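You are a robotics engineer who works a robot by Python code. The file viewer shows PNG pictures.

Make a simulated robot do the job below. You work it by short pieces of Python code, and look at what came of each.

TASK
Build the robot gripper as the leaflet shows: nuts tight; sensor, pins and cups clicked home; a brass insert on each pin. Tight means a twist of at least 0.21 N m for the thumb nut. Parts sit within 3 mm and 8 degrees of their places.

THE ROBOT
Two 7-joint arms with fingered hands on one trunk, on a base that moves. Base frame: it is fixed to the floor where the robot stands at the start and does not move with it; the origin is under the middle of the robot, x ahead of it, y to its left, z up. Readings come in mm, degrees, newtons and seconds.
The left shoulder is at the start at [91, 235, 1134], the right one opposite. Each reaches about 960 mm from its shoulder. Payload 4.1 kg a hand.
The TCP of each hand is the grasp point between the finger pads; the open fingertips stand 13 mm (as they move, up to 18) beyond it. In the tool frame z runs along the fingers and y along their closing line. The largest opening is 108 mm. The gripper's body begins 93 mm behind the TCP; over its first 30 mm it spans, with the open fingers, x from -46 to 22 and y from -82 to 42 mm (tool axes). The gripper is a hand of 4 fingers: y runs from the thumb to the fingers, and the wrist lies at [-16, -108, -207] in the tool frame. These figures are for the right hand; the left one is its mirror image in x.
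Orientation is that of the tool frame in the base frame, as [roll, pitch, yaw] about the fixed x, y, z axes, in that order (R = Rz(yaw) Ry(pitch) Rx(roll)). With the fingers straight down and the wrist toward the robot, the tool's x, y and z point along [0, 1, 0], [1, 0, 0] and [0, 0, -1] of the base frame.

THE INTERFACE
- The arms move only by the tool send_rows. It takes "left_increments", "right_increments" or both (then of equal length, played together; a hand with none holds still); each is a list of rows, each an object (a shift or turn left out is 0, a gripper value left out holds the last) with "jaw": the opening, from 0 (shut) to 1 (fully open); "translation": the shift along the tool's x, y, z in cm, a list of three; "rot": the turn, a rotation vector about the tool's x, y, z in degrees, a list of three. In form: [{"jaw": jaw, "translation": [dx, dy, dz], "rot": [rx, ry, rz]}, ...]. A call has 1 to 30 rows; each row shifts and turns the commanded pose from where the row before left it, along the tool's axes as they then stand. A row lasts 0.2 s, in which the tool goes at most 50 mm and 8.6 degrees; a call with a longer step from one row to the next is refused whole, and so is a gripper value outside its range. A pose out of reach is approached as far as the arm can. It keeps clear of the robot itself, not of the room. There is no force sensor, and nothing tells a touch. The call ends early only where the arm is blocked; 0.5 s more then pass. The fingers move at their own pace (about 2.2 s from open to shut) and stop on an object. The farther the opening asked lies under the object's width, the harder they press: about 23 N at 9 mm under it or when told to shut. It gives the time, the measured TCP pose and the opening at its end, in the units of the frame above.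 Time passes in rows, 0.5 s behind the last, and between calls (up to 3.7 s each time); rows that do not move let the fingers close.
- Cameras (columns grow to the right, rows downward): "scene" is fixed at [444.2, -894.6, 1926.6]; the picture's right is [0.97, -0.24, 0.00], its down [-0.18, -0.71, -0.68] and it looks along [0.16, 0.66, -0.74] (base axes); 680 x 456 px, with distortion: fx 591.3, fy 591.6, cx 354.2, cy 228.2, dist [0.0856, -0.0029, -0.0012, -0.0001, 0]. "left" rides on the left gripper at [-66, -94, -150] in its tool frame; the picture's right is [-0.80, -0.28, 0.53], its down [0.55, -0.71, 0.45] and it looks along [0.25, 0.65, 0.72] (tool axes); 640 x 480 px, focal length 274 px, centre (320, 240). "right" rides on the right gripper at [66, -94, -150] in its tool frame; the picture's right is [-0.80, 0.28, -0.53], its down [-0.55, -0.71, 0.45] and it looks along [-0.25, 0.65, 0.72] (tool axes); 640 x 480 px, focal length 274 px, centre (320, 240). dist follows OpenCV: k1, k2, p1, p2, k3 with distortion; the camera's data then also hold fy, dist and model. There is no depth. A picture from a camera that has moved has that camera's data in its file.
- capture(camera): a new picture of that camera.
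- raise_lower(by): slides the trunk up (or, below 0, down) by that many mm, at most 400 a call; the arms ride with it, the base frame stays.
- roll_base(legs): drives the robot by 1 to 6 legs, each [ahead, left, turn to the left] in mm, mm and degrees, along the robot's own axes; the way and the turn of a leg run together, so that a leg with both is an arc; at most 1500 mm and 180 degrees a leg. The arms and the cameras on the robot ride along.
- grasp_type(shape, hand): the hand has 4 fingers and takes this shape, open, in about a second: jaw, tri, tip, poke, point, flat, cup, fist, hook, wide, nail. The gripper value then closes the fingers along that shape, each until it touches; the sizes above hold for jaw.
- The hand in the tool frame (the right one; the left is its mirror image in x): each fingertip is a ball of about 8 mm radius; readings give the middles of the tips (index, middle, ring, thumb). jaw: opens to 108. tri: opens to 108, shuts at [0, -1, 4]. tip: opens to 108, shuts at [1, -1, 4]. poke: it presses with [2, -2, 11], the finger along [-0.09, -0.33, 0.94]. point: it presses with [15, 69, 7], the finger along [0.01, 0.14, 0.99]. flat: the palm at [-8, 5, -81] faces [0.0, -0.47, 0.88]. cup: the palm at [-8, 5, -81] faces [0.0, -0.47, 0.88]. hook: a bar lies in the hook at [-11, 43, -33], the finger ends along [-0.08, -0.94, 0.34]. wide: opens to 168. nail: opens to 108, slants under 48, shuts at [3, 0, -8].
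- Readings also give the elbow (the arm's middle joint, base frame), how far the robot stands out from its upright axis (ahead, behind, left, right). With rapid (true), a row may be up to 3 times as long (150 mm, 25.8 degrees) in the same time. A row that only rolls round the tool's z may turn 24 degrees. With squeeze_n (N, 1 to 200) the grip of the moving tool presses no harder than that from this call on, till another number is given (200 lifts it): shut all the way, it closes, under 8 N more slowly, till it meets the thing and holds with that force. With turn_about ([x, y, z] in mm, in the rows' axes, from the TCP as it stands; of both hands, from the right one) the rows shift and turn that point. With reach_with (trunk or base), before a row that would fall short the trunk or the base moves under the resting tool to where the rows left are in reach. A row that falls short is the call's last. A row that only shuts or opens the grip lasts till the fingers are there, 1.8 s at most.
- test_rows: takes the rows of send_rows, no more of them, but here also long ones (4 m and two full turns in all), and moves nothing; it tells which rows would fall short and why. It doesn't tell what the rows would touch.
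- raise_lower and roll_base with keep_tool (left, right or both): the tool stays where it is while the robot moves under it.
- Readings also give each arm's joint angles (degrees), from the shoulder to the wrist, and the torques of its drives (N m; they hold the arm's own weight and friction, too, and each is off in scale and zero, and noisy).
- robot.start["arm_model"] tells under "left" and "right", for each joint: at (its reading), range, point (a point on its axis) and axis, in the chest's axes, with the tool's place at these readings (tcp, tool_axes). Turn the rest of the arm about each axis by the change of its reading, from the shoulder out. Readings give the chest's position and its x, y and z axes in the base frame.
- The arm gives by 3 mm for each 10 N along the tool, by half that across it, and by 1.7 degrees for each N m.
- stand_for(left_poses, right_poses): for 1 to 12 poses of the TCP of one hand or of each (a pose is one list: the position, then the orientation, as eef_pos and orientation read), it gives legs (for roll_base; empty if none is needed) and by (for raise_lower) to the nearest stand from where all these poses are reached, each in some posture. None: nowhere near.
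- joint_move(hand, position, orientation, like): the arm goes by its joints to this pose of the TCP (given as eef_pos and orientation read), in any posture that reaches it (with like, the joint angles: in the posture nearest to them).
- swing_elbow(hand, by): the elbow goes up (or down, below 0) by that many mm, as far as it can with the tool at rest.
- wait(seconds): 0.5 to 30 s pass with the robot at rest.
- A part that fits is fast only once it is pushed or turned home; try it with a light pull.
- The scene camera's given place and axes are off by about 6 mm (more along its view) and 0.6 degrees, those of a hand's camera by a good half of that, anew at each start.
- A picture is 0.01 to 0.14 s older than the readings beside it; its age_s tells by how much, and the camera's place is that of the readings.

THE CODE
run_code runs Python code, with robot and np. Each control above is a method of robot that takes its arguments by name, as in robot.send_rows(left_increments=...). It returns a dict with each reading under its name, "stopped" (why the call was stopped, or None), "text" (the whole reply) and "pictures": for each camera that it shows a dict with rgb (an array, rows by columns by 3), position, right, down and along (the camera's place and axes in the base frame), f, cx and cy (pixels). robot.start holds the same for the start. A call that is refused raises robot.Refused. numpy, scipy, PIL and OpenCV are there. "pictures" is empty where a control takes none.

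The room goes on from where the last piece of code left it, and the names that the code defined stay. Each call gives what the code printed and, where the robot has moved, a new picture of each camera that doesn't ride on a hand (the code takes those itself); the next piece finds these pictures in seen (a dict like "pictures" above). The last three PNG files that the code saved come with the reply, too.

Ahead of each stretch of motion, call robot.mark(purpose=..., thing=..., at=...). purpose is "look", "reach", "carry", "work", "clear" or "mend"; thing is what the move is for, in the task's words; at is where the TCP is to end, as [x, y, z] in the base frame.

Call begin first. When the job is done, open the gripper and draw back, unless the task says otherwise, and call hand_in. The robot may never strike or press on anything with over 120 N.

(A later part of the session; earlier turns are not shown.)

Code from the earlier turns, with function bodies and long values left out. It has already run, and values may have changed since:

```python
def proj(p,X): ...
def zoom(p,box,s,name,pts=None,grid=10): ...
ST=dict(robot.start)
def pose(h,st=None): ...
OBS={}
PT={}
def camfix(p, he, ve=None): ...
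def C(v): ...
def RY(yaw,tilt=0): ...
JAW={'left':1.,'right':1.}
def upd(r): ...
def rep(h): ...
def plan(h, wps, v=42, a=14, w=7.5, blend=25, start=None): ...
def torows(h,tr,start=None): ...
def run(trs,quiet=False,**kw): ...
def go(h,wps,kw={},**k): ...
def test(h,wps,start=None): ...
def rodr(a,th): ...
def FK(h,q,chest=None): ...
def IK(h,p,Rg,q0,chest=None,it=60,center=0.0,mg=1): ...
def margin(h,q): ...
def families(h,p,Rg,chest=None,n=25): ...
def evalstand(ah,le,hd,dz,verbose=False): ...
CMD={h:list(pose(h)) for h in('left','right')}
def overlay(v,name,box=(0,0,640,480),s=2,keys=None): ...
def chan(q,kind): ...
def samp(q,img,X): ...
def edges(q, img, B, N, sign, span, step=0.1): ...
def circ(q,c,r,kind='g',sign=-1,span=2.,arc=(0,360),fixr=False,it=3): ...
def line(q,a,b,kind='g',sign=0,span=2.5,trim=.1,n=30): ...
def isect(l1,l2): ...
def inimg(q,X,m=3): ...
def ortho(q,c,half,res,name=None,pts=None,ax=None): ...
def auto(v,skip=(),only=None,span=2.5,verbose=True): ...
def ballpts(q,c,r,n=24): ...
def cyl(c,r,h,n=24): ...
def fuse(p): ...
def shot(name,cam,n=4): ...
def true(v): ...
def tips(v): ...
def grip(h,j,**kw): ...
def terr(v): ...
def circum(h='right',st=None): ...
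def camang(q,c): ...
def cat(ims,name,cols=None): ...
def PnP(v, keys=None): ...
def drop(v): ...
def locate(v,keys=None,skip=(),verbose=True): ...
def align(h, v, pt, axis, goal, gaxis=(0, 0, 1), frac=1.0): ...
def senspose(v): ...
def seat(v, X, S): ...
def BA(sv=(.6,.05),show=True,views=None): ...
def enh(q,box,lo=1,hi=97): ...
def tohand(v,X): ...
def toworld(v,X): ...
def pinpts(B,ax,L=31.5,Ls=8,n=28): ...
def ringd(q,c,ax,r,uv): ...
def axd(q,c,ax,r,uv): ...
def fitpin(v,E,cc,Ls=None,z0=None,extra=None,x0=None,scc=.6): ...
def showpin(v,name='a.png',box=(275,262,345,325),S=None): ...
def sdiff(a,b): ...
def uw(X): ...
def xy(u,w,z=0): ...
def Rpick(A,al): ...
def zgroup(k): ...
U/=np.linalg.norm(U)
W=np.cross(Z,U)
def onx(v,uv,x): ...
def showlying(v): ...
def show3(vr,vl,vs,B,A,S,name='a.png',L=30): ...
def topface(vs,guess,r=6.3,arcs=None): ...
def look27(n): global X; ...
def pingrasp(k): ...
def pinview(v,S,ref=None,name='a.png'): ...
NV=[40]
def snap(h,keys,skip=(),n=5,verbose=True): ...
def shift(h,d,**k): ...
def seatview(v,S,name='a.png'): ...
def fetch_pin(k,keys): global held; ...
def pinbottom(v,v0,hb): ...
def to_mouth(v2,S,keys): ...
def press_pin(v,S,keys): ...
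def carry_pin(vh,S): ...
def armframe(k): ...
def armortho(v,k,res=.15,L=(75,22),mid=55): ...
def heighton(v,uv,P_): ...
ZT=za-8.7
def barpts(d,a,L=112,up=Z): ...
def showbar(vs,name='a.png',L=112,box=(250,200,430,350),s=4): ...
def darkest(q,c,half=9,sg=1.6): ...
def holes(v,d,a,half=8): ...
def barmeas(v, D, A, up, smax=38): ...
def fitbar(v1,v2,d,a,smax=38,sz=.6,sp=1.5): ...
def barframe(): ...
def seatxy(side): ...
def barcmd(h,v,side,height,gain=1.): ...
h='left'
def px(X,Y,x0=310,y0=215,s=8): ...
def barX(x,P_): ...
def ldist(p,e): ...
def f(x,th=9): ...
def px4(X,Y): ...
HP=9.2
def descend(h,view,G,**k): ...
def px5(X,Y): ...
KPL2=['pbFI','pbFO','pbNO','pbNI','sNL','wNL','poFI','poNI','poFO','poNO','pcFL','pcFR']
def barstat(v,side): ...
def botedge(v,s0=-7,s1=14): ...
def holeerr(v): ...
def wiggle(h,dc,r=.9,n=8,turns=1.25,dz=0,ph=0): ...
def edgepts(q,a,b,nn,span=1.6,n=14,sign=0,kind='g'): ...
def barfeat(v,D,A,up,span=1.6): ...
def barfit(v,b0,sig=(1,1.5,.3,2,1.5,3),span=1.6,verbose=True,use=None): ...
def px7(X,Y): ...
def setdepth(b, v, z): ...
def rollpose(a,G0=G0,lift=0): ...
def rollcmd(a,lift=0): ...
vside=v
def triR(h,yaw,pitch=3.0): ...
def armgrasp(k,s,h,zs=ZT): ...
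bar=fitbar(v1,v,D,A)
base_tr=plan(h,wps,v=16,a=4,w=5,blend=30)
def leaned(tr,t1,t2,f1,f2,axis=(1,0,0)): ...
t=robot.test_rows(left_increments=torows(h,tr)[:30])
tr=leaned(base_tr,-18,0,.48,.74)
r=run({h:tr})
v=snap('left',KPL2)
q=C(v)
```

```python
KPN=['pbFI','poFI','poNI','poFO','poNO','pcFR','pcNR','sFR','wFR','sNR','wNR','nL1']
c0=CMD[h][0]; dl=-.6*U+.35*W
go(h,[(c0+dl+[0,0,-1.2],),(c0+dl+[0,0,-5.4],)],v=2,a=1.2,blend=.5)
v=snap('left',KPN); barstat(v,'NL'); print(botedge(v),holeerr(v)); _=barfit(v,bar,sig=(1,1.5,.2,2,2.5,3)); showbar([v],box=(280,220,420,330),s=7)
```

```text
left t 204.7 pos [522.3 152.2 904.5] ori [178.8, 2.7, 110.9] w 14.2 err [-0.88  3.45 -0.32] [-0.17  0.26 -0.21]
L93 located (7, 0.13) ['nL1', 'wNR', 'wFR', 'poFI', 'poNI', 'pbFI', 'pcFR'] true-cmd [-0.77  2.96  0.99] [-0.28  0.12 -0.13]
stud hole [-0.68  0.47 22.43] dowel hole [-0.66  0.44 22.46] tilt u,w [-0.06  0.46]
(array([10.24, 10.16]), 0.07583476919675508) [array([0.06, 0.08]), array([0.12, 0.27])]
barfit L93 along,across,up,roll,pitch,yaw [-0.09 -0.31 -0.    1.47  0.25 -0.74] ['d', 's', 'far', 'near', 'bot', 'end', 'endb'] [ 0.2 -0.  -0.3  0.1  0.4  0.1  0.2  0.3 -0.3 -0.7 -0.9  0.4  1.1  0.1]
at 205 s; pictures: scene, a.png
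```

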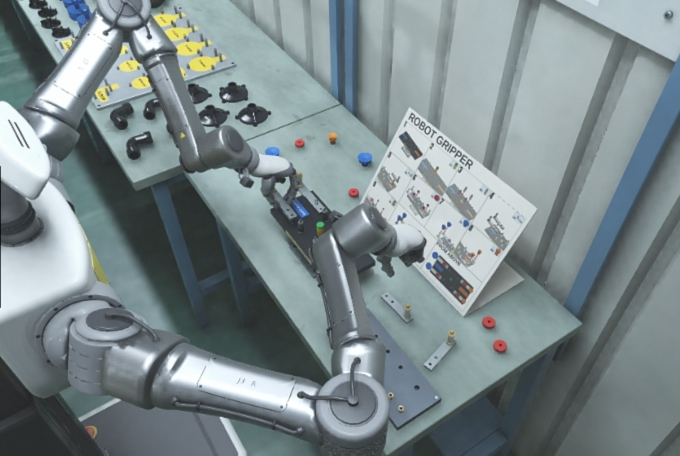

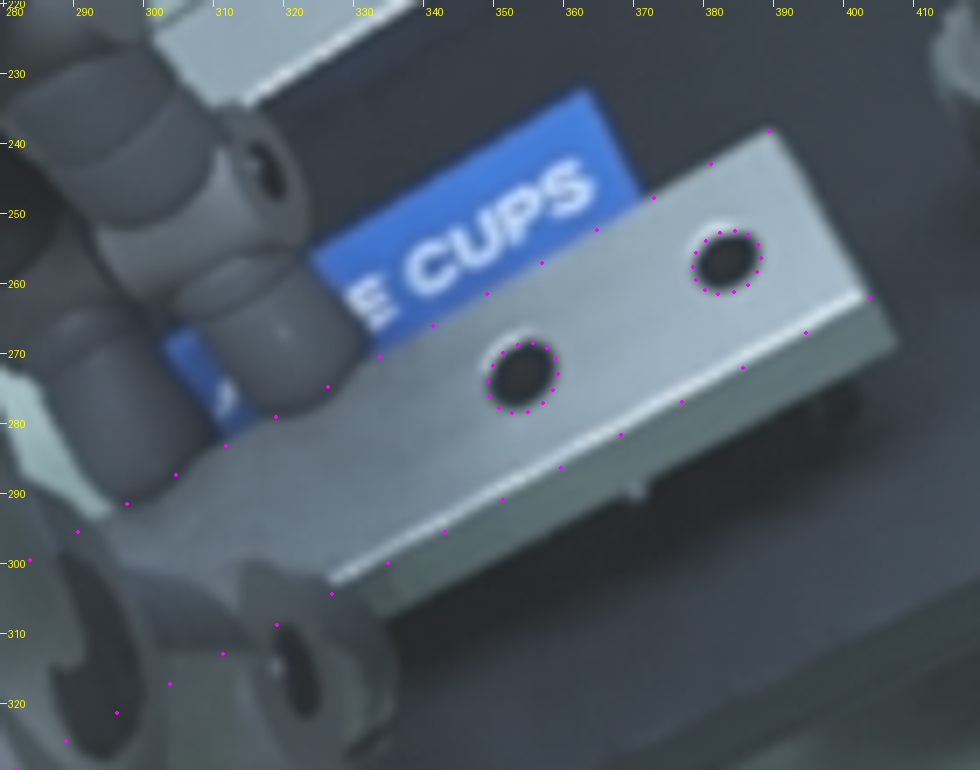

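```python
c0=CMD[h][0]; dl=.35*U-.4*W
run({h:[(c0+dl+[0,0,-.3],CMD[h][1],0.),(c0+dl+[0,0,-1.1],CMD[h][1],0.),(c0+dl+[0,0,-2],CMD[h][1],0.)]})
v=snap('left',KPN); barstat(v,'NL'); print(botedge(v),holeerr(v)); _=barfit(v,bar,sig=(1,1.5,.2,2,2.5,3)); showbar([v],box=(280,220,420,330),s=7)
```

```text
left t 205.8 pos [520.8 151.2 905.4] ori [178.8, 2.7, 110.9] w 14.2 err [-2.13  2.92  2.58] [-0.17  0.26 -0.21]
L94 located (7, 0.11) ['nL1', 'wNR', 'wFR', 'poFI', 'poNI', 'pbFI', 'pcFR'] true-cmd [-0.4   3.04  1.66] [-0.25  0.15 -0.12]
stud hole [-0.28  0.46 21.08] dowel hole [-0.26  0.43 21.09] tilt u,w [-0.03  0.47]
(array([10.31, 10.15]), 0.08681255194428271) [array([ 0.09, -0.  ]), array([0.14, 0.23])]
barfit L94 along,across,up,roll,pitch,yaw [-0.1  -0.28 -0.01  1.42  0.08 -0.78] ['d', 's', 'far', 'near', 'bot', 'end', 'endb'] [ 0.3  0.2 -0.4  0.1  0.3  0.1  0.1  0.2 -0.4 -0.7 -0.6  0.5  1.1  0.2]
at 206 s; pictures: scene, a.png
```

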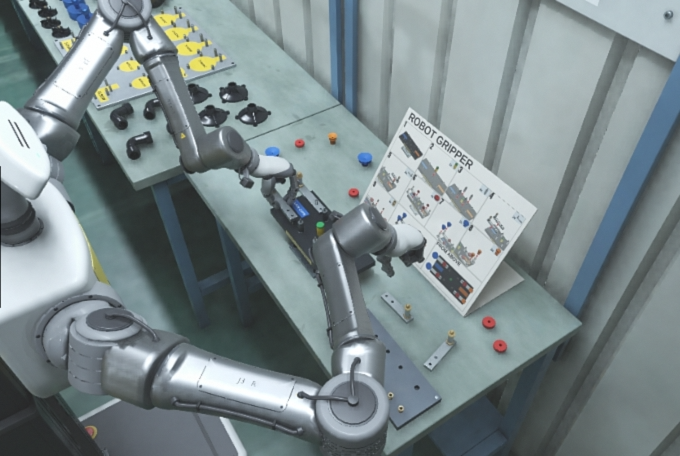

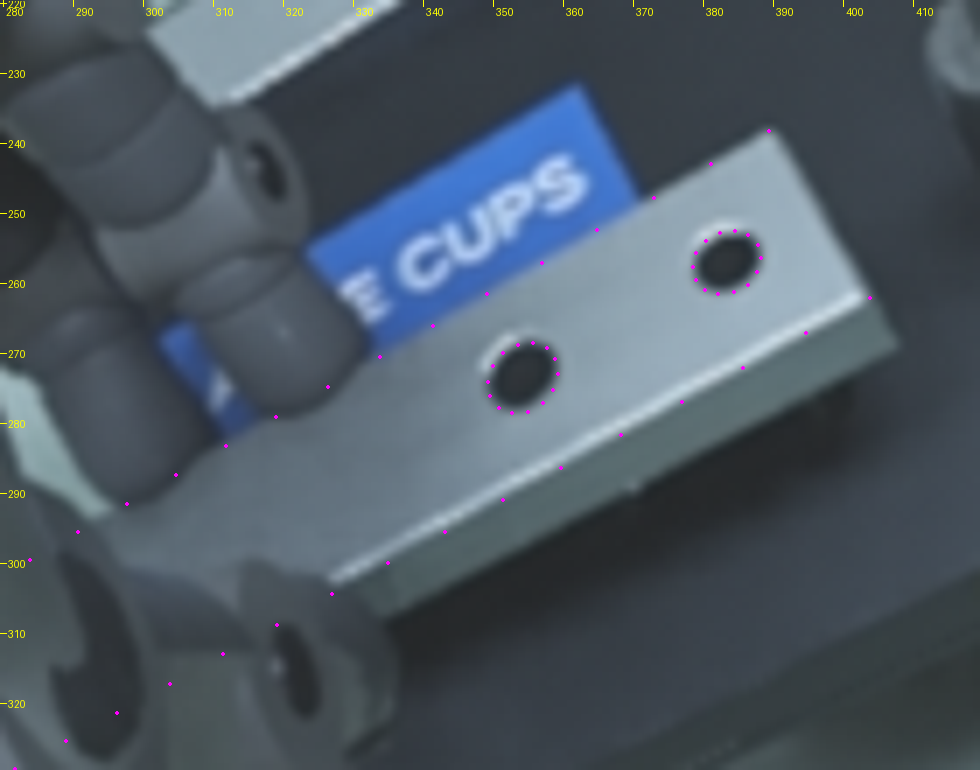

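```python
c0=CMD[h][0]; dl=.05*U-.3*W
go(h,[(c0+dl+[0,0,-1],),(c0+dl+[0,0,-6],)],v=2,a=1.,blend=.4)
v=snap('left',KPN); barstat(v,'NL'); print(botedge(v),holeerr(v)); _=barfit(v,bar,sig=(1,1.5,.2,2,2.5,3)); showbar([v],box=(280,220,420,330),s=7)
```

```text
left t 207.3 pos [521.3 151.  898.1] ori [178.8, 2.8, 111.1] w 14.1 err [-1.36  2.87  1.28] [-0.26  0.22 -0.01]
L95 located (7, 0.15) ['nL1', 'wNR', 'wFR', 'poFI', 'poNI', 'pbFI', 'pcFR'] true-cmd [-0.46  2.89  1.71] [-0.27  0.13 -0.11]
stud hole [-0.11  0.06 15.15] dowel hole [-0.09  0.03 15.17] tilt u,w [-0.06  0.46]
(array([10.12, 10.07]), 0.056889311468582435) [array([0.09, 0.05]), array([0.17, 0.11])]
barfit L95 along,across,up,roll,pitch,yaw [-0.09 -0.21 -0.05  1.32  0.02 -0.34] ['d', 's', 'far', 'near', 'bot', 'end', 'endb'] [ 0.1  0.  -0.9 -0.1  0.4  0.1  0.1  0.7 -0.4 -0.1 -0.3  0.6  0.4  1.1]
at 207 s; pictures: scene, a.png
```

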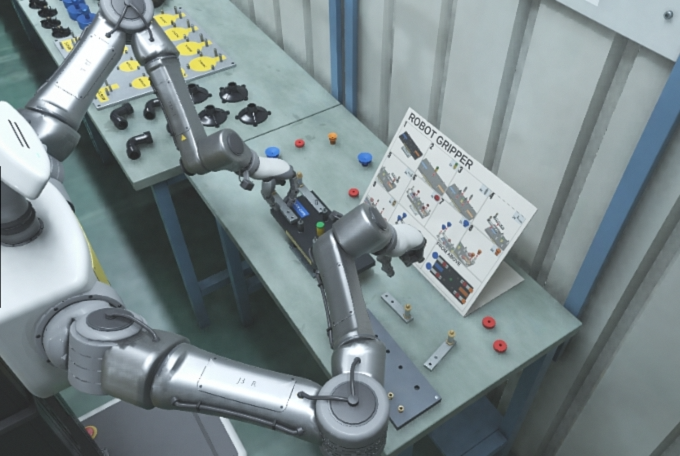

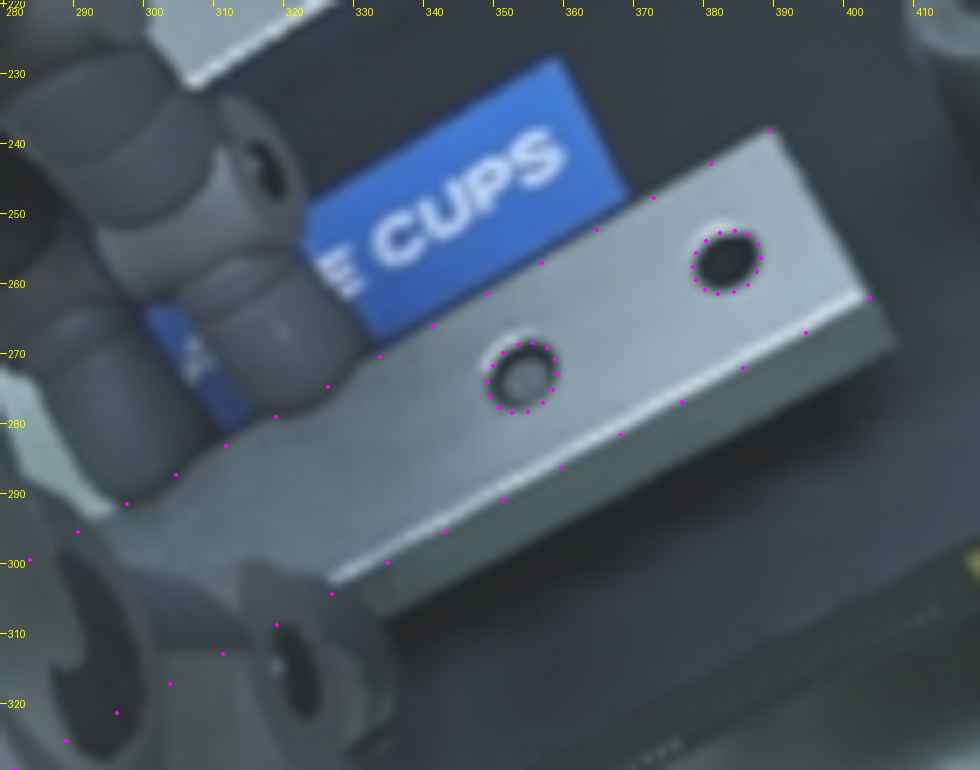

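```python
go(h,[(CMD[h][0]+[0,0,-9.8],)],v=2.2,a=1.)
v=snap('left',KPN); barstat(v,'NL'); print(botedge(v),holeerr(v)); _=barfit(v,bar,sig=(1,1.5,.2,2,2.5,3),use=('d','far','near','bot','end','endb')); showbar([v],box=(280,220,420,330),s=7)
```

```text
left t 209.2 pos [522.  150.6 889.8] ori [178.8, 2.8, 111.1] w 14.1 err [-0.66  2.47  2.78] [-0.26  0.22 -0.01]
L96 located (7, 0.12) ['nL1', 'wNR', 'wFR', 'poFI', 'poNI', 'pbFI', 'pcFR'] true-cmd [-0.55  2.9   1.75] [-0.25  0.14 -0.1 ]
stud hole [-0.16 -0.03  5.38] dowel hole [-0.13 -0.05  5.39] tilt u,w [-0.04  0.47]
(array([9.62, 9.66]), 0.4612385883222889) [array([0.09, 0.03]), array([0.04, 0.35])]
barfit L96 along,across,up,roll,pitch,yaw [-0.06 -0.46 -0.03  0.58 -0.48 -0.64] ['d', 'far', 'near', 'bot', 'end', 'endb'] [-0.3 -0.1  0.  -0.5  0.3 -0.2  0.7  0.  -0.8  0.6  0.   0.9]
at 209 s; pictures: scene, a.png
```

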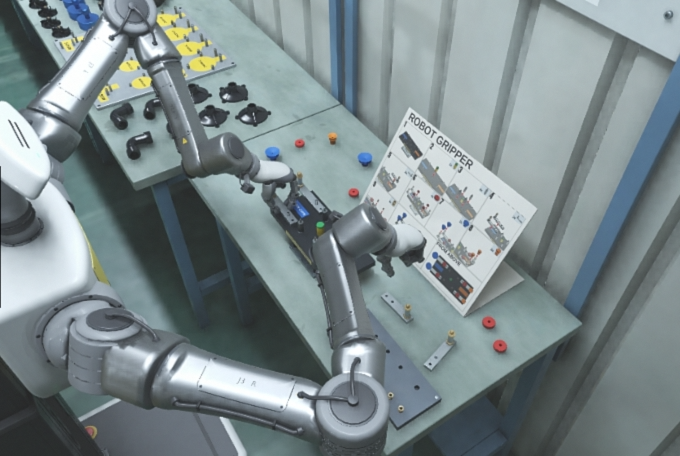

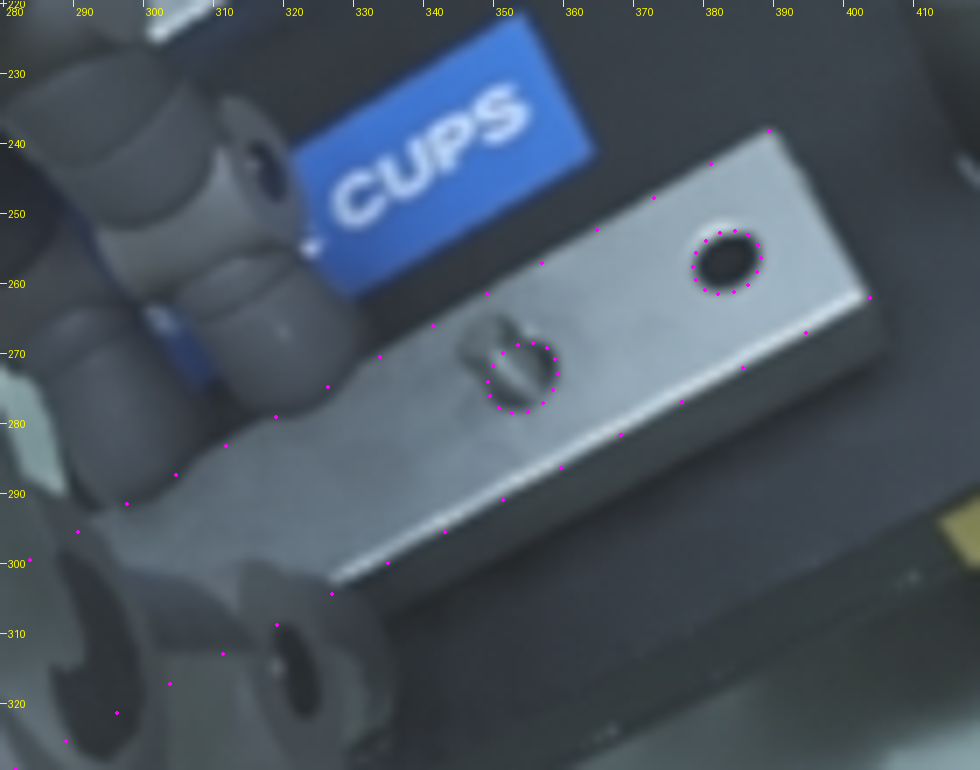

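```python
go(h,[(CMD[h][0]+[0,0,-5.6],)],v=2.2,a=1.2)
v=snap('left',KPN); barstat(v,'NL'); print(holeerr(v),ST['left_fingertips']); showbar([v],box=(280,220,420,330),s=7)
# shapes of nut and cups from the low view
q=C(vside); cat([zoom(q,(110,78,170,128),8,None),zoom(q,(175,72,225,122),8,None),zoom(q,(265,120,315,170),8,None)],'b.png')
```

```text
left t 210.5 pos [521.6 152.3 883.2] ori [178.8, 2.7, 110.9] w 14.6 err [-1.06  4.17  1.78] [-0.17  0.26 -0.21]
L97 located (7, 0.2) ['nL1', 'sFR', 'wNR', 'wFR', 'poFI', 'poNI', 'pbFI'] true-cmd [-0.83  3.21  2.19] [-0.16  0.17 -0.09]
stud hole [-0.57 -0.17  0.17] dowel hole [-0.54 -0.19  0.15] tilt u,w [0.06 0.46]
[array([ 0.19, -0.05]), array([0.11, 0.44])] [[-9.6, 11.6, 3.9], [9.1, 12.4, 3.6], [26.7, -4.2, -71.4], [0.2, -19.0, 3.0]]
at 210 s; pictures: scene, a.png, b.png
```

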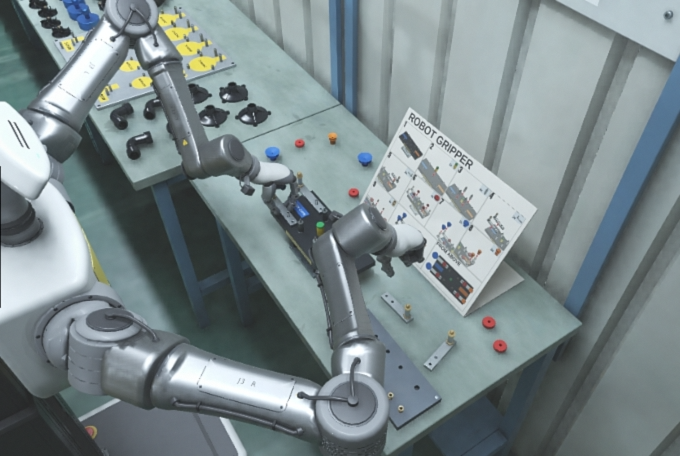

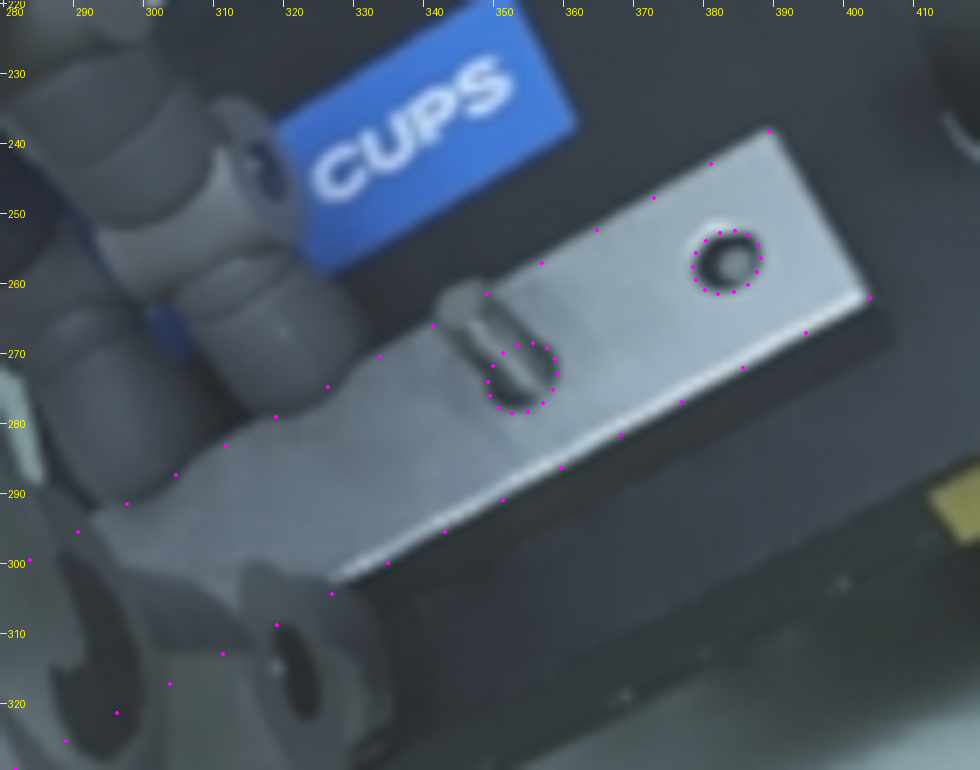

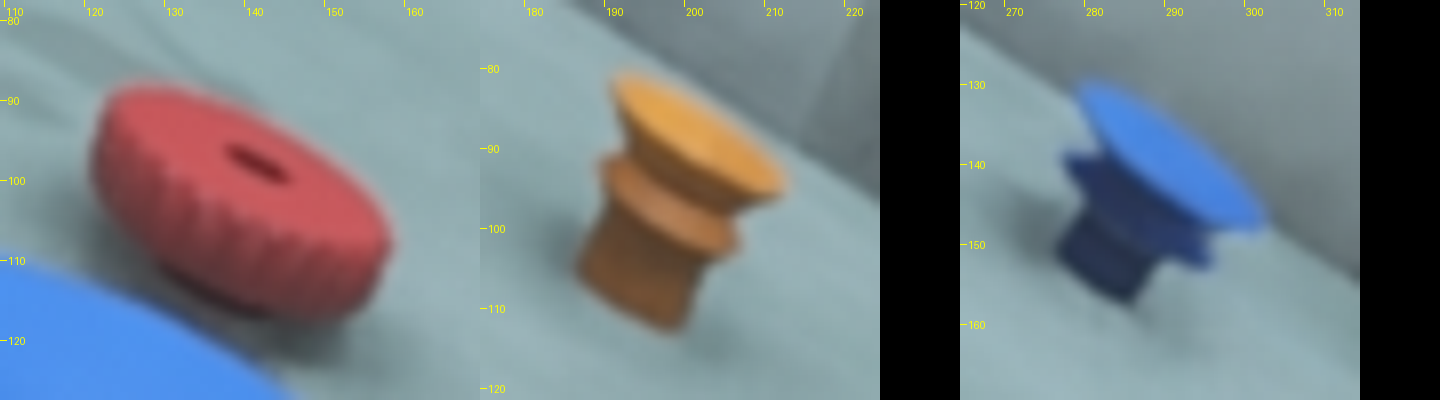

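```python
Rt_=triR('right',110); print([ (Rt_@p)[2].round(1) for p in np.array([[9.4,11,4.],[-9.3,12.6,4.],[-1,-19,3.2]])])
for k in('aS1d','aS1s','aS2d','aS2s'): PT[k][2]=810.0
GR,RgR=armgrasp('aS1',29,'right'); print(uw(GR),GR)
RnL=RY(112,-1.8); GnL=PT['nL1'].copy(); GnL[2]=ZT+10.2; GnL=GnL-RnL@[0.5,1,4]; print(uw(GnL))
robot.mark(purpose='clear',thing='second long arm',at=[float(x) for x in CMD['left'][0]+[0,0,60]])
c0=CMD['left'][0].copy()
run({'left':[(c0+[0,0,.8],CMD['left'][1],.25)]},quiet=True)
r=upd(robot.grasp_type(shape='tri',hand='right')); JAW['right']=1.
trL=plan('left',[(c0+[0,0,70],None,.3),(np.r_[GnL[:2]-25*W[:2],950],RnL,.4),(GnL+[0,0,70],None,.42),(GnL+[0,0,45],None,.42)],v=36,a=12,blend=30)
pH=GR+[0,0,36]
trR=plan('right',[(pH+[0,0,50],RgR,.4),(pH,RgR,.3)],v=14,a=6,blend=20)
print(len(trL),len(trR))
robot.mark(purpose='reach',thing='first short arm (right hand); thumb nut (left hand)',at=[float(x) for x in GR])
run({'left':trL,'right':trR})
h='right'; v=snap('right',['aS1d','aS1s','poFI','poFO','poNO','poNI','pcFR','sFR','wFR','oc1']); q=C(v); d,a,b=armframe('aS1'); overlay(v,'a.png',s=2); zoom(q,(220,230,350,340),8,'b.png',proj(q,barpts(d,a,82)))
```

```text
[np.float64(-3.2), np.float64(-4.1), np.float64(-3.8)]
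[230.44  57.11 -57.18] [ 727.34 -140.7   812.9 ]
[-125.6   178.01  -55.01]
13 10
left t 215.9 pos [718.2 238.3 858.5] ori [178.3, 0.2, 112.0] w 44.7 err [-0.74  3.09 -1.57] [-0.22  0.02 -0.  ]
right t 215.9 pos [ 728.2 -142.4  847.4] ori [178.3, -2.8, 114.2] w 30.7 err [ 0.86 -1.7  -1.5 ] [-0.22  0.01  0.05]
R98 located (7, 0.4) ['sFR', 'wFR', 'aS1d', 'aS1s', 'poFO', 'poNO', 'pcFR'] true-cmd [-0.21 -1.18 -0.76] [-0.2  -0.03 -0.04]
at 216 s; pictures: scene, a.png, b.png
```

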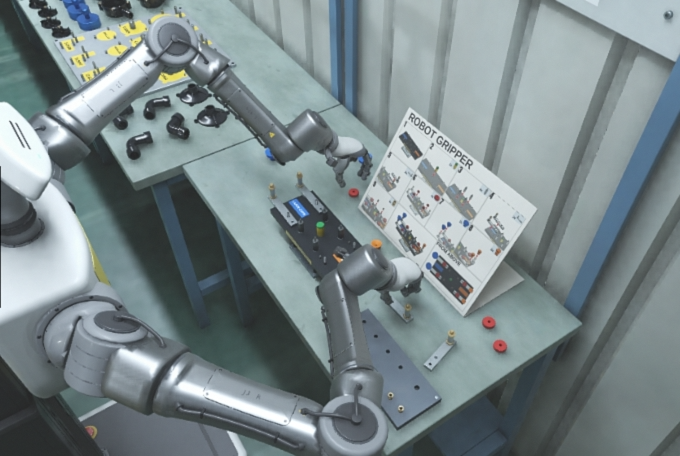

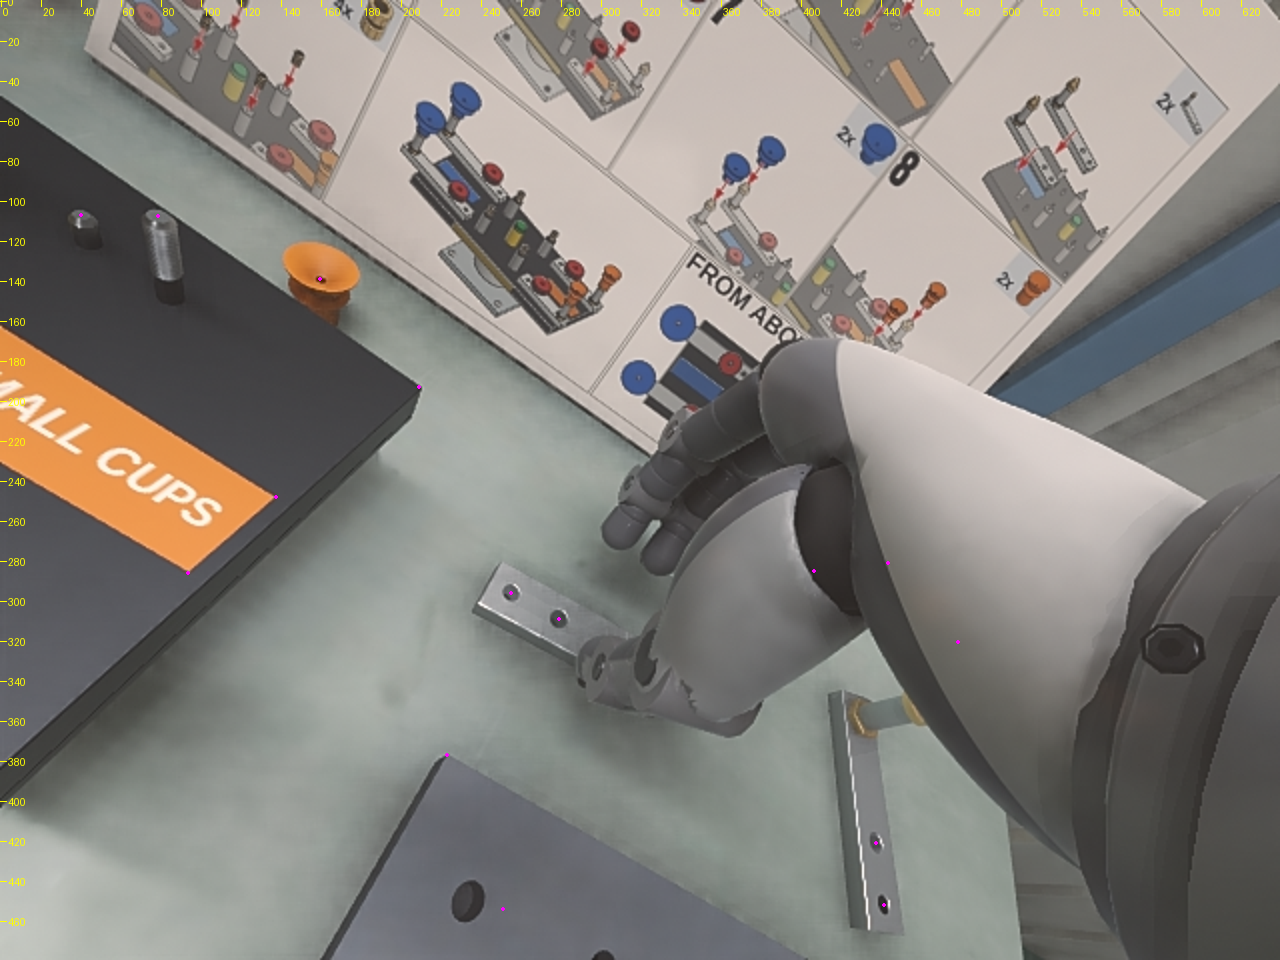

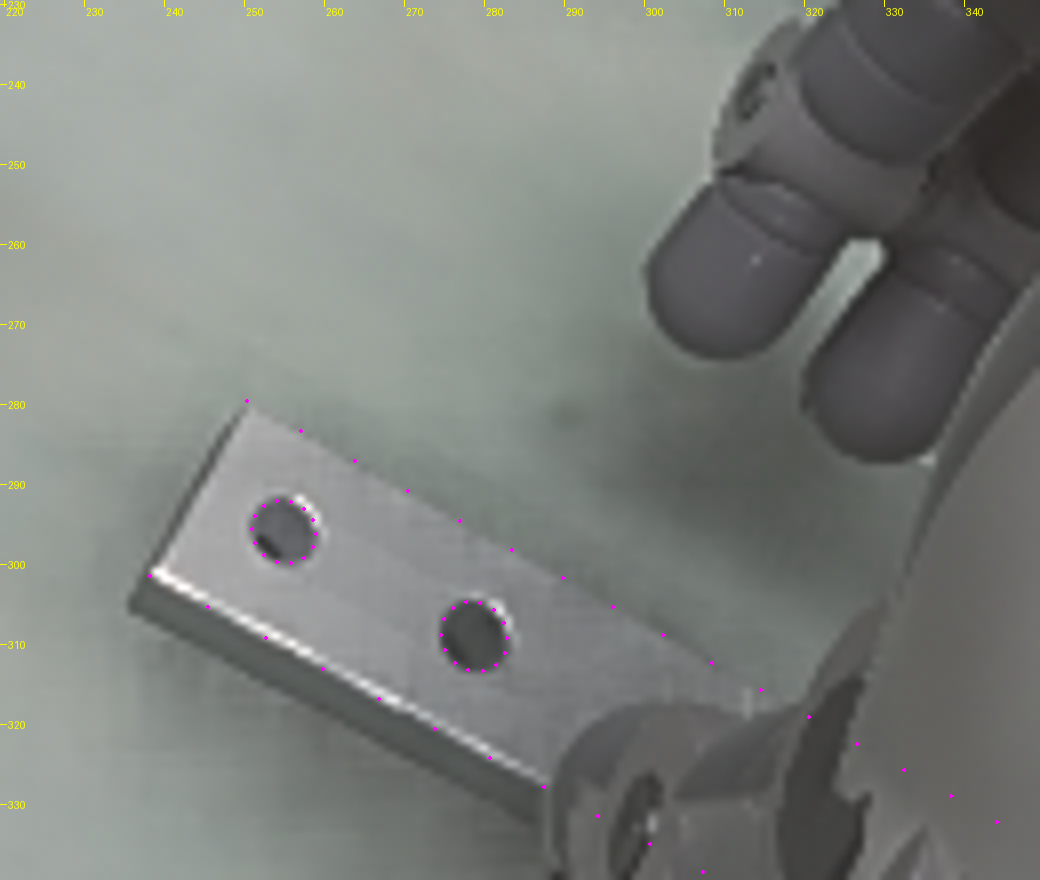

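```python
descend(h,v,GR,v=12,a=5)
KR1=['aS1d','aS1s','poFO','poNO','pcFR','sFR','wFR','aS2d','aS2s','tB','tA','tC','tD']
v=snap('right',KR1); print([uw(t) for t in tips(v)], true(v)[0]); overlay(v,'a.png',s=2)
```

```text
right t 217.4 pos [ 727.8 -140.8  814.9] ori [178.3, -2.8, 114.2] w 30.7 err [ 0.25 -1.28  1.24] [-0.22  0.01  0.05]
R99 located (8, 0.58) ['wFR', 'aS1d', 'aS1s', 'aS2d', 'aS2s', 'poFO', 'poNO', 'pcFR'] true-cmd [ 0.34 -0.77  0.6 ] [-0.23 -0.11 -0.04]
[array([219.26,  81.47, -59.01]), array([238.72,  82.65, -59.55]), array([260.61,  49.83,   2.44]), array([233.66,  34.06, -59.56])] [ 727.9  -140.29  814.26]
at 217 s; pictures: scene, a.png
```

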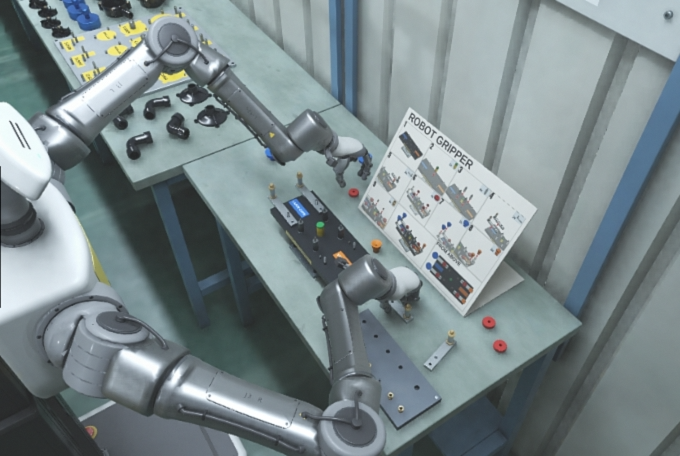

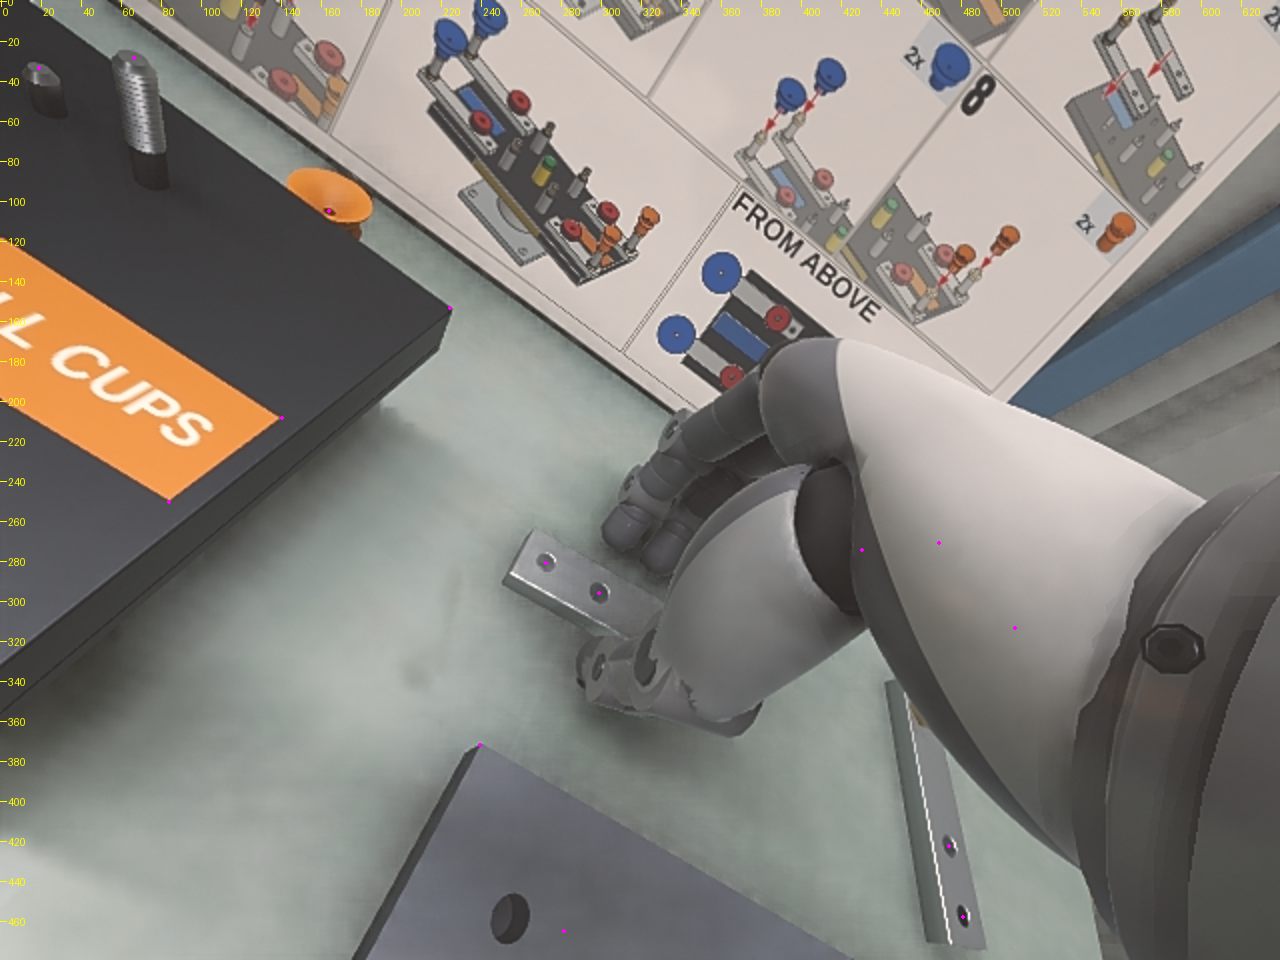

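```python
run({h:[(CMD[h][0]+[0,0,-.6],CMD[h][1],.3)]},quiet=True) if False else None
r=upd(robot.send_rows(right_increments=[dict(jaw=0.,translation=[0,0,.06])],squeeze_n=12)); JAW[h]=0.; CMD[h][0]=CMD[h][0]+CMD[h][1]@[0,0,.6]; rep(h); print(ST['right_fingertips'])
v1=snap('right',['poFO','poNO','pcFR','sFR','wFR','aS2d','aS2s']); print([uw(t) for t in tips(v1)])
for z in(809.,810.,811):
    d=PT['aS1d'].copy(); d[2]=z; f1,f2=holes(v1,d,a); print(z,'spacing',np.linalg.norm(f1[0]-f2[0]).round(2),tohand(v1,f2[0]),f1[1:],f2[1:])
zoom(C(v1),(230,240,350,330),7,'a.png')
```

```text
right t 218.9 pos [ 727.4 -140.7  814.5] ori [178.4, -2.8, 114.2] w 13.8 err [-0.16 -1.22  1.44] [-0.26  0.1   0.05]
[[10.4, 13.8, 4.5], [-9.8, 14.2, 3.8], [-26.7, -7.6, -65.2], [-0.2, -17.8, 2.4]]
R100 located (6, 0.69) ['wFR', 'aS2d', 'aS2s', 'poFO', 'poNO', 'pcFR'] true-cmd [-0.1  -0.85  0.7 ] [-0.29  0.07 -0.02]
[array([218.58,  70.48, -59.92]), array([238.71,  72.3 , -60.18]), array([260.53,  50.06,   7.28]), array([231.45,  39.67, -59.23])]
809.0 spacing 21.0 [ 7.59 -0.78  5.11] (np.float64(3.256036372983056), 0.09226563183399072, np.float64(1.0)) (np.float64(3.597307499375972), 0.09596972968093231, np.float64(1.0))
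810.0 spacing 20.86 [ 7.94 -1.35  4.11] (np.float64(3.2356070223022493), 0.09178043458175456, np.float64(1.0)) (np.float64(3.574682610829134), 0.09529463783647252, np.float64(1.0))
811 spacing 20.73 [ 8.29 -1.93  3.11] (np.float64(3.2151785731088336), 0.0913085463040626, np.float64(1.0)) (np.float64(3.5520574369105455), 0.09459389095192572, np.float64(1.0))
at 219 s; pictures: scene, a.png
```

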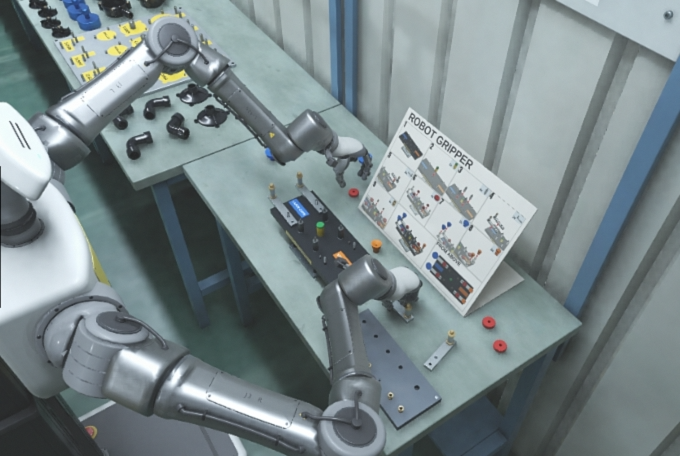

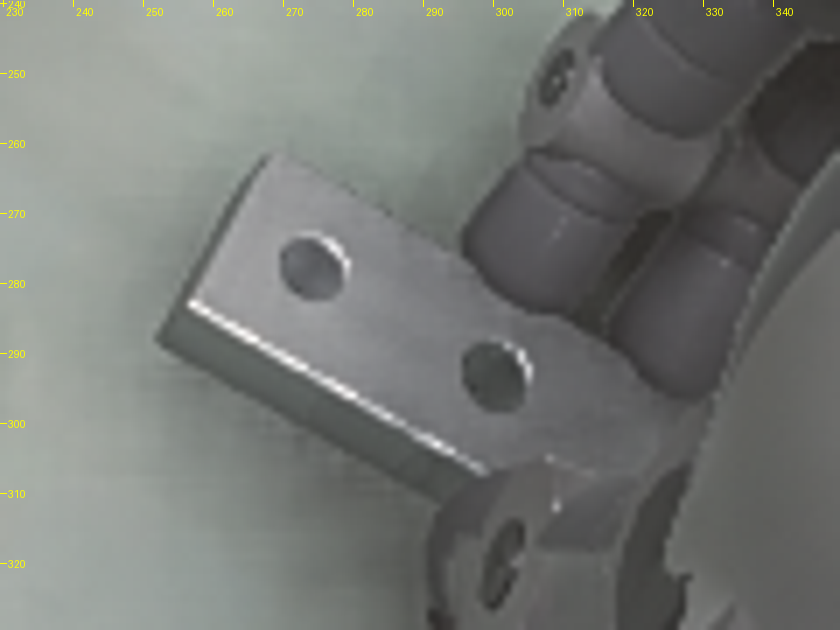

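```python
d=PT['aS1d'].copy(); d[2]=809.3; f1,f2=holes(v1,d,a); D=f1[0]; A=f2[0]-D; A/=np.linalg.norm(A)
robot.mark(purpose='carry',thing='first short arm onto far-right stud and dowel',at=[float(x) for x in xy(93,42,14)])
go(h,[(CMD[h][0]+[0,0,16],)],v=4,a=2)
v='R%d'%NV[0]; NV[0]+=1; shot(v,h,5); print(ST['right_fingertips']); bar=fitbar(v1,v,D,A,smax=14); print(bar); BOXR=(230,240,350,330); showbar([v1,v],L=82,box=BOXR,s=5)
```

```text
right t 220.6 pos [ 728.  -140.8  827.2] ori [178.3, -2.8, 114.2] w 14.0 err [ 0.44 -1.32 -1.86] [-0.22  0.01  0.05]
[[10.4, 13.8, 4.5], [-9.8, 14.2, 3.8], [-27.0, -3.7, -70.9], [-0.2, -17.8, 2.4]]
moved on table [-0.  0.  0.] 0.0 spacing 20.96
change in hand (along,across,up,roll,pitch,yaw) [ 0.18  0.04  0.03 -1.08  1.04 -0.83] res [-0.4  0.1  0.2  0.2 -0.2 -0.6  0.3  0.   0.1 -0.5  0.7 -0.4] ['d', 's', 'far', 'bot'] (0.09, 0.1) (0.07, 0.13)
{'d': array([28.48, -0.25,  5.27]), 's': array([ 7.54, -0.79,  4.62]), 'up': array([ 0.03,  0.05, -1.  ])}
at 221 s; pictures: scene, a.png
```

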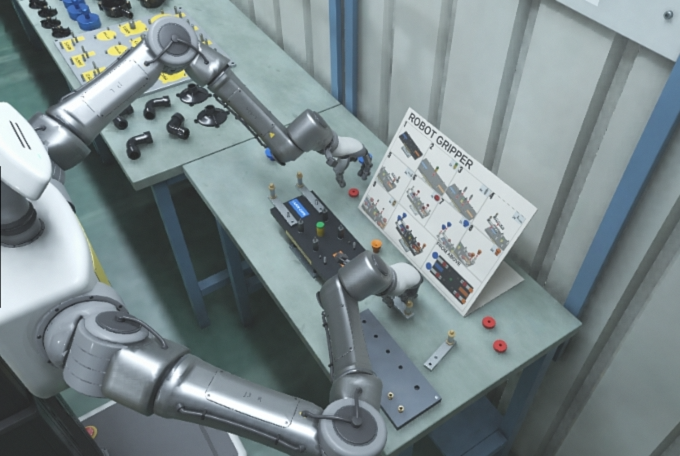

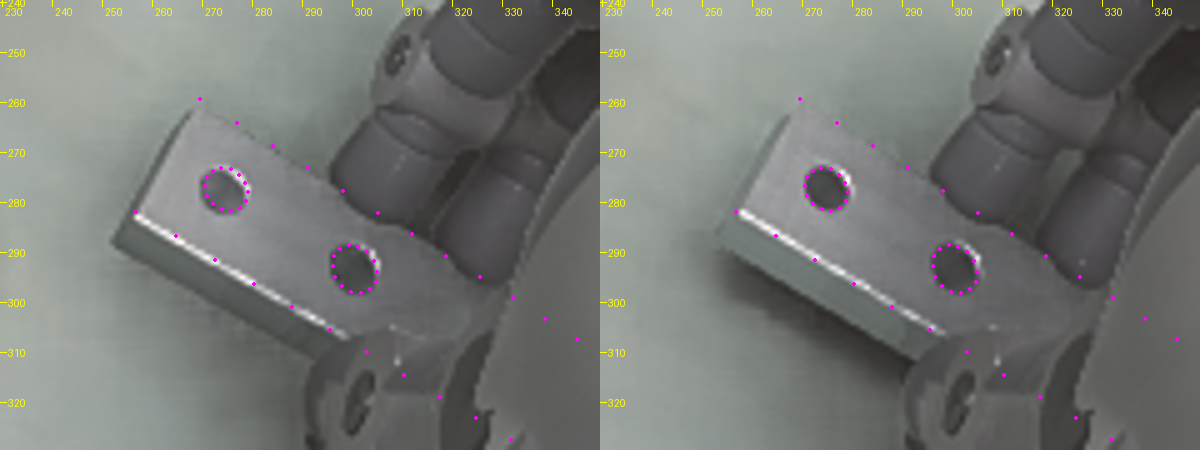

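```python
p,R=barcmd(h,v,'FR',28+HP,1.)
c0=CMD[h][0].copy()
wps=[(np.r_[c0[:2],922]-12*U,None),(p+25*U+[0,0,14],R),(p+[0,0,8],R),(p,R)]
tr=plan(h,wps,v=16,a=3.5,w=5,blend=30); print(len(tr),robot.test_rows(right_increments=torows(h,tr)[:30])['text'][:50])
run({h:tr}); print(ST['right_fingertips'],ST['right_joint angles'])
KPR=['pbFI','pbNI','pbFO','pbNO','poFI','poNI','poFO','poNO','sNR','wNR','pcNR','pcNL','pcFL','sNL']
v=snap('right',KPR); barstat(v,'FR'); print(holeerr(v)); showbar([v],L=82,box=BOXR,s=7); overlay(v,'b.png',s=2)
```

```text
19 every row is in reach
right fingertips at the last
right t 224.9 pos [663.9 -17.6 912.2] ori [177.2, -1.9, 111.5] w 14.3 err [-0.6  -1.18 -1.13] [-0.02 -0.01 -0.13]
[[10.4, 13.8, 4.5], [-10.4, 13.9, 3.3], [-27.0, -3.7, -70.9], [-0.2, -17.8, 2.4]] [69.6, 50.5, -69.4, 122.9, 41.8, -84.3, 86.9]
R102 located (6, 0.28) ['sNR', 'wNR', 'poFI', 'poFO', 'poNO', 'poNI'] true-cmd [ 0.59 -0.4  -0.53] [-0.03  0.05 -0.19]
stud hole [ 0.02  0.35 29.12] dowel hole [ 0.07  0.4  29.19] tilt u,w [ 0.2  -0.05]
[array([ 0.14, -0.1 ]), array([ 0.19, -0.04])]
at 225 s; pictures: scene, a.png, b.png
```

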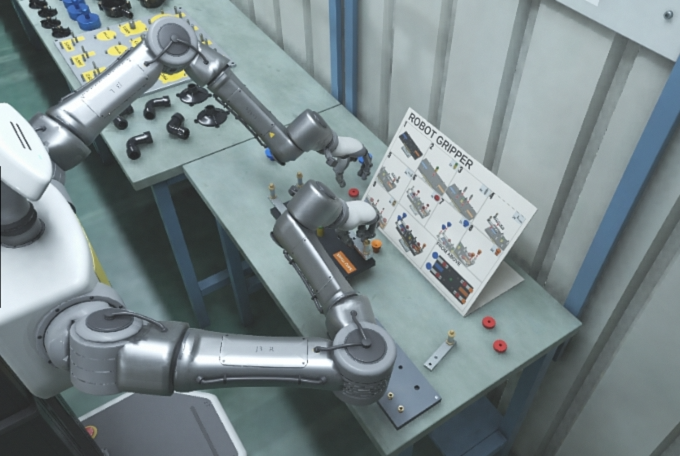

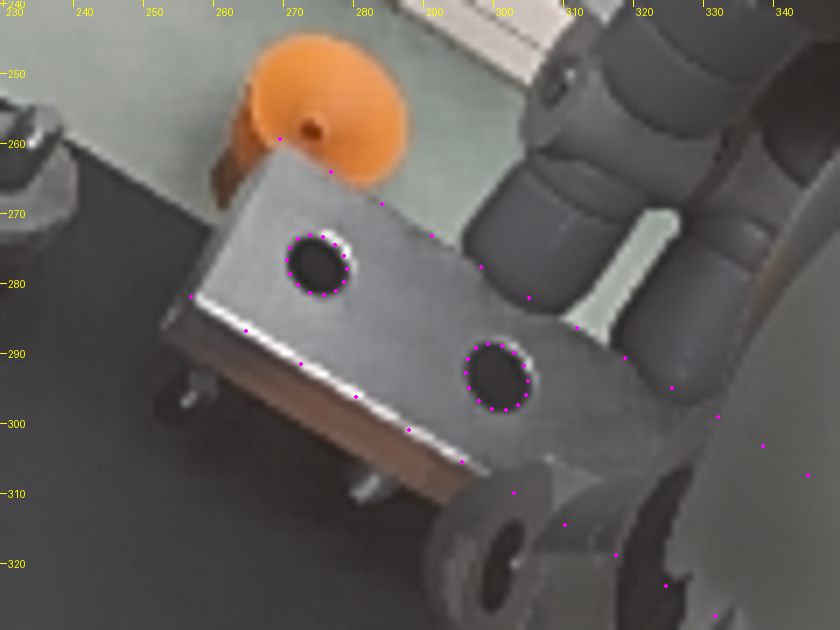

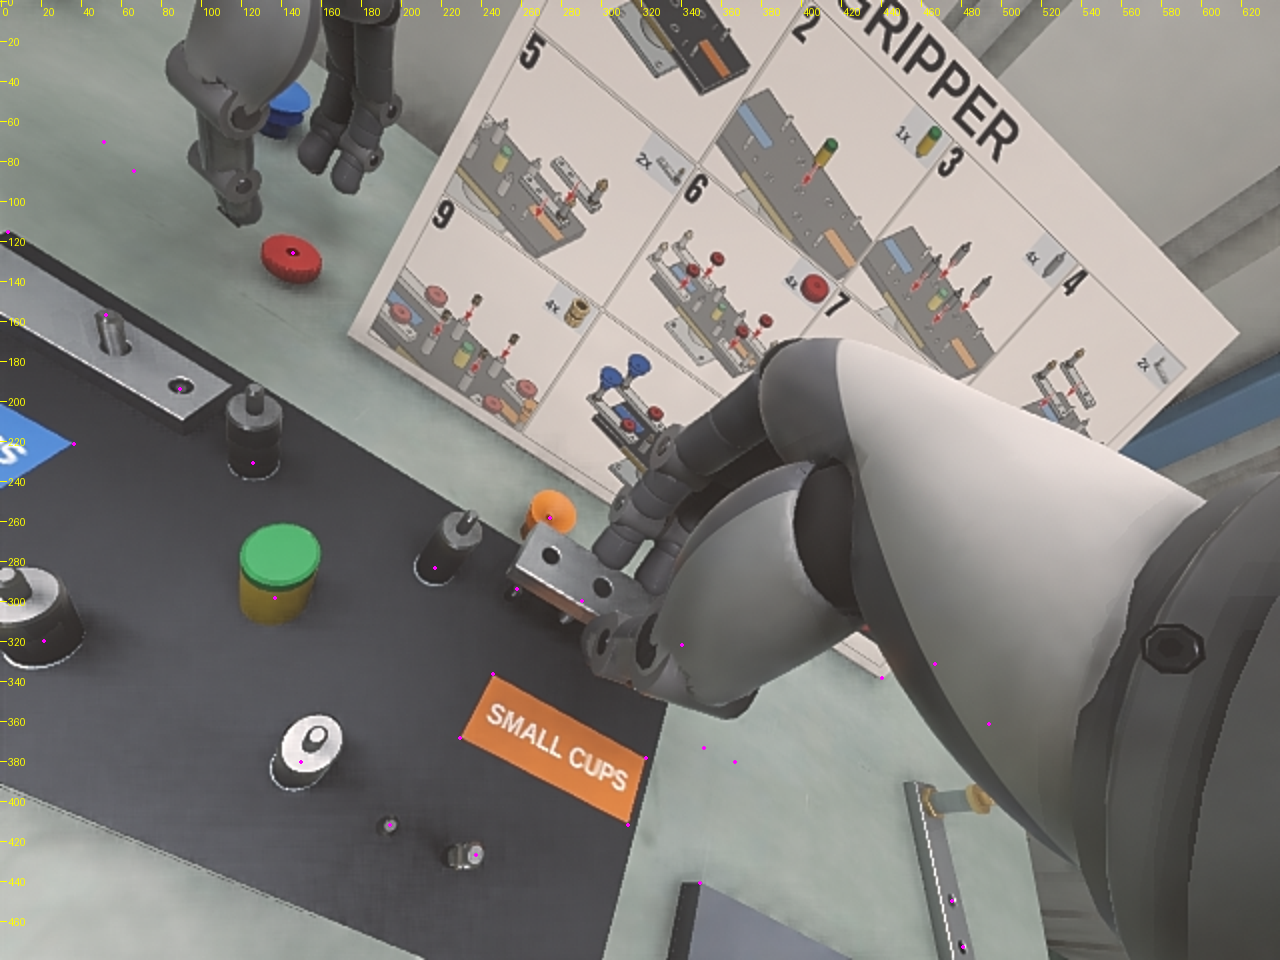

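```python
KPR=['poFI','poNI','poFO','poNO','sNR','wNR','nL1','pbFI','oc1']
c0=CMD[h][0]; dl=-.15*U-.25*W
go(h,[(c0+dl+[0,0,-1.2],),(c0+dl+[0,0,-7.6],)],v=2.2,a=1.2,blend=.5)
v=snap('right',KPR); barstat(v,'FR'); print(holeerr(v)); showbar([v],L=82,box=BOXR,s=7)
```

```text
right t 226.4 pos [665.7 -18.7 905.8] ori [177.2, -1.9, 111.5] w 14.0 err [ 1.49 -2.33  0.07] [-0.02 -0.01 -0.13]
R103 located (7, 0.35) ['nL1', 'sNR', 'wNR', 'poFI', 'poFO', 'poNO', 'poNI'] true-cmd [ 0.91 -1.04 -0.11] [-0.09  0.06 -0.16]
stud hole [ 0.6   0.17 21.93] dowel hole [ 0.64  0.21 21.99] tilt u,w [ 0.15 -0.03]
[array([ 0.15, -0.12]), array([ 0.22, -0.08])]
at 226 s; pictures: scene, a.png
```

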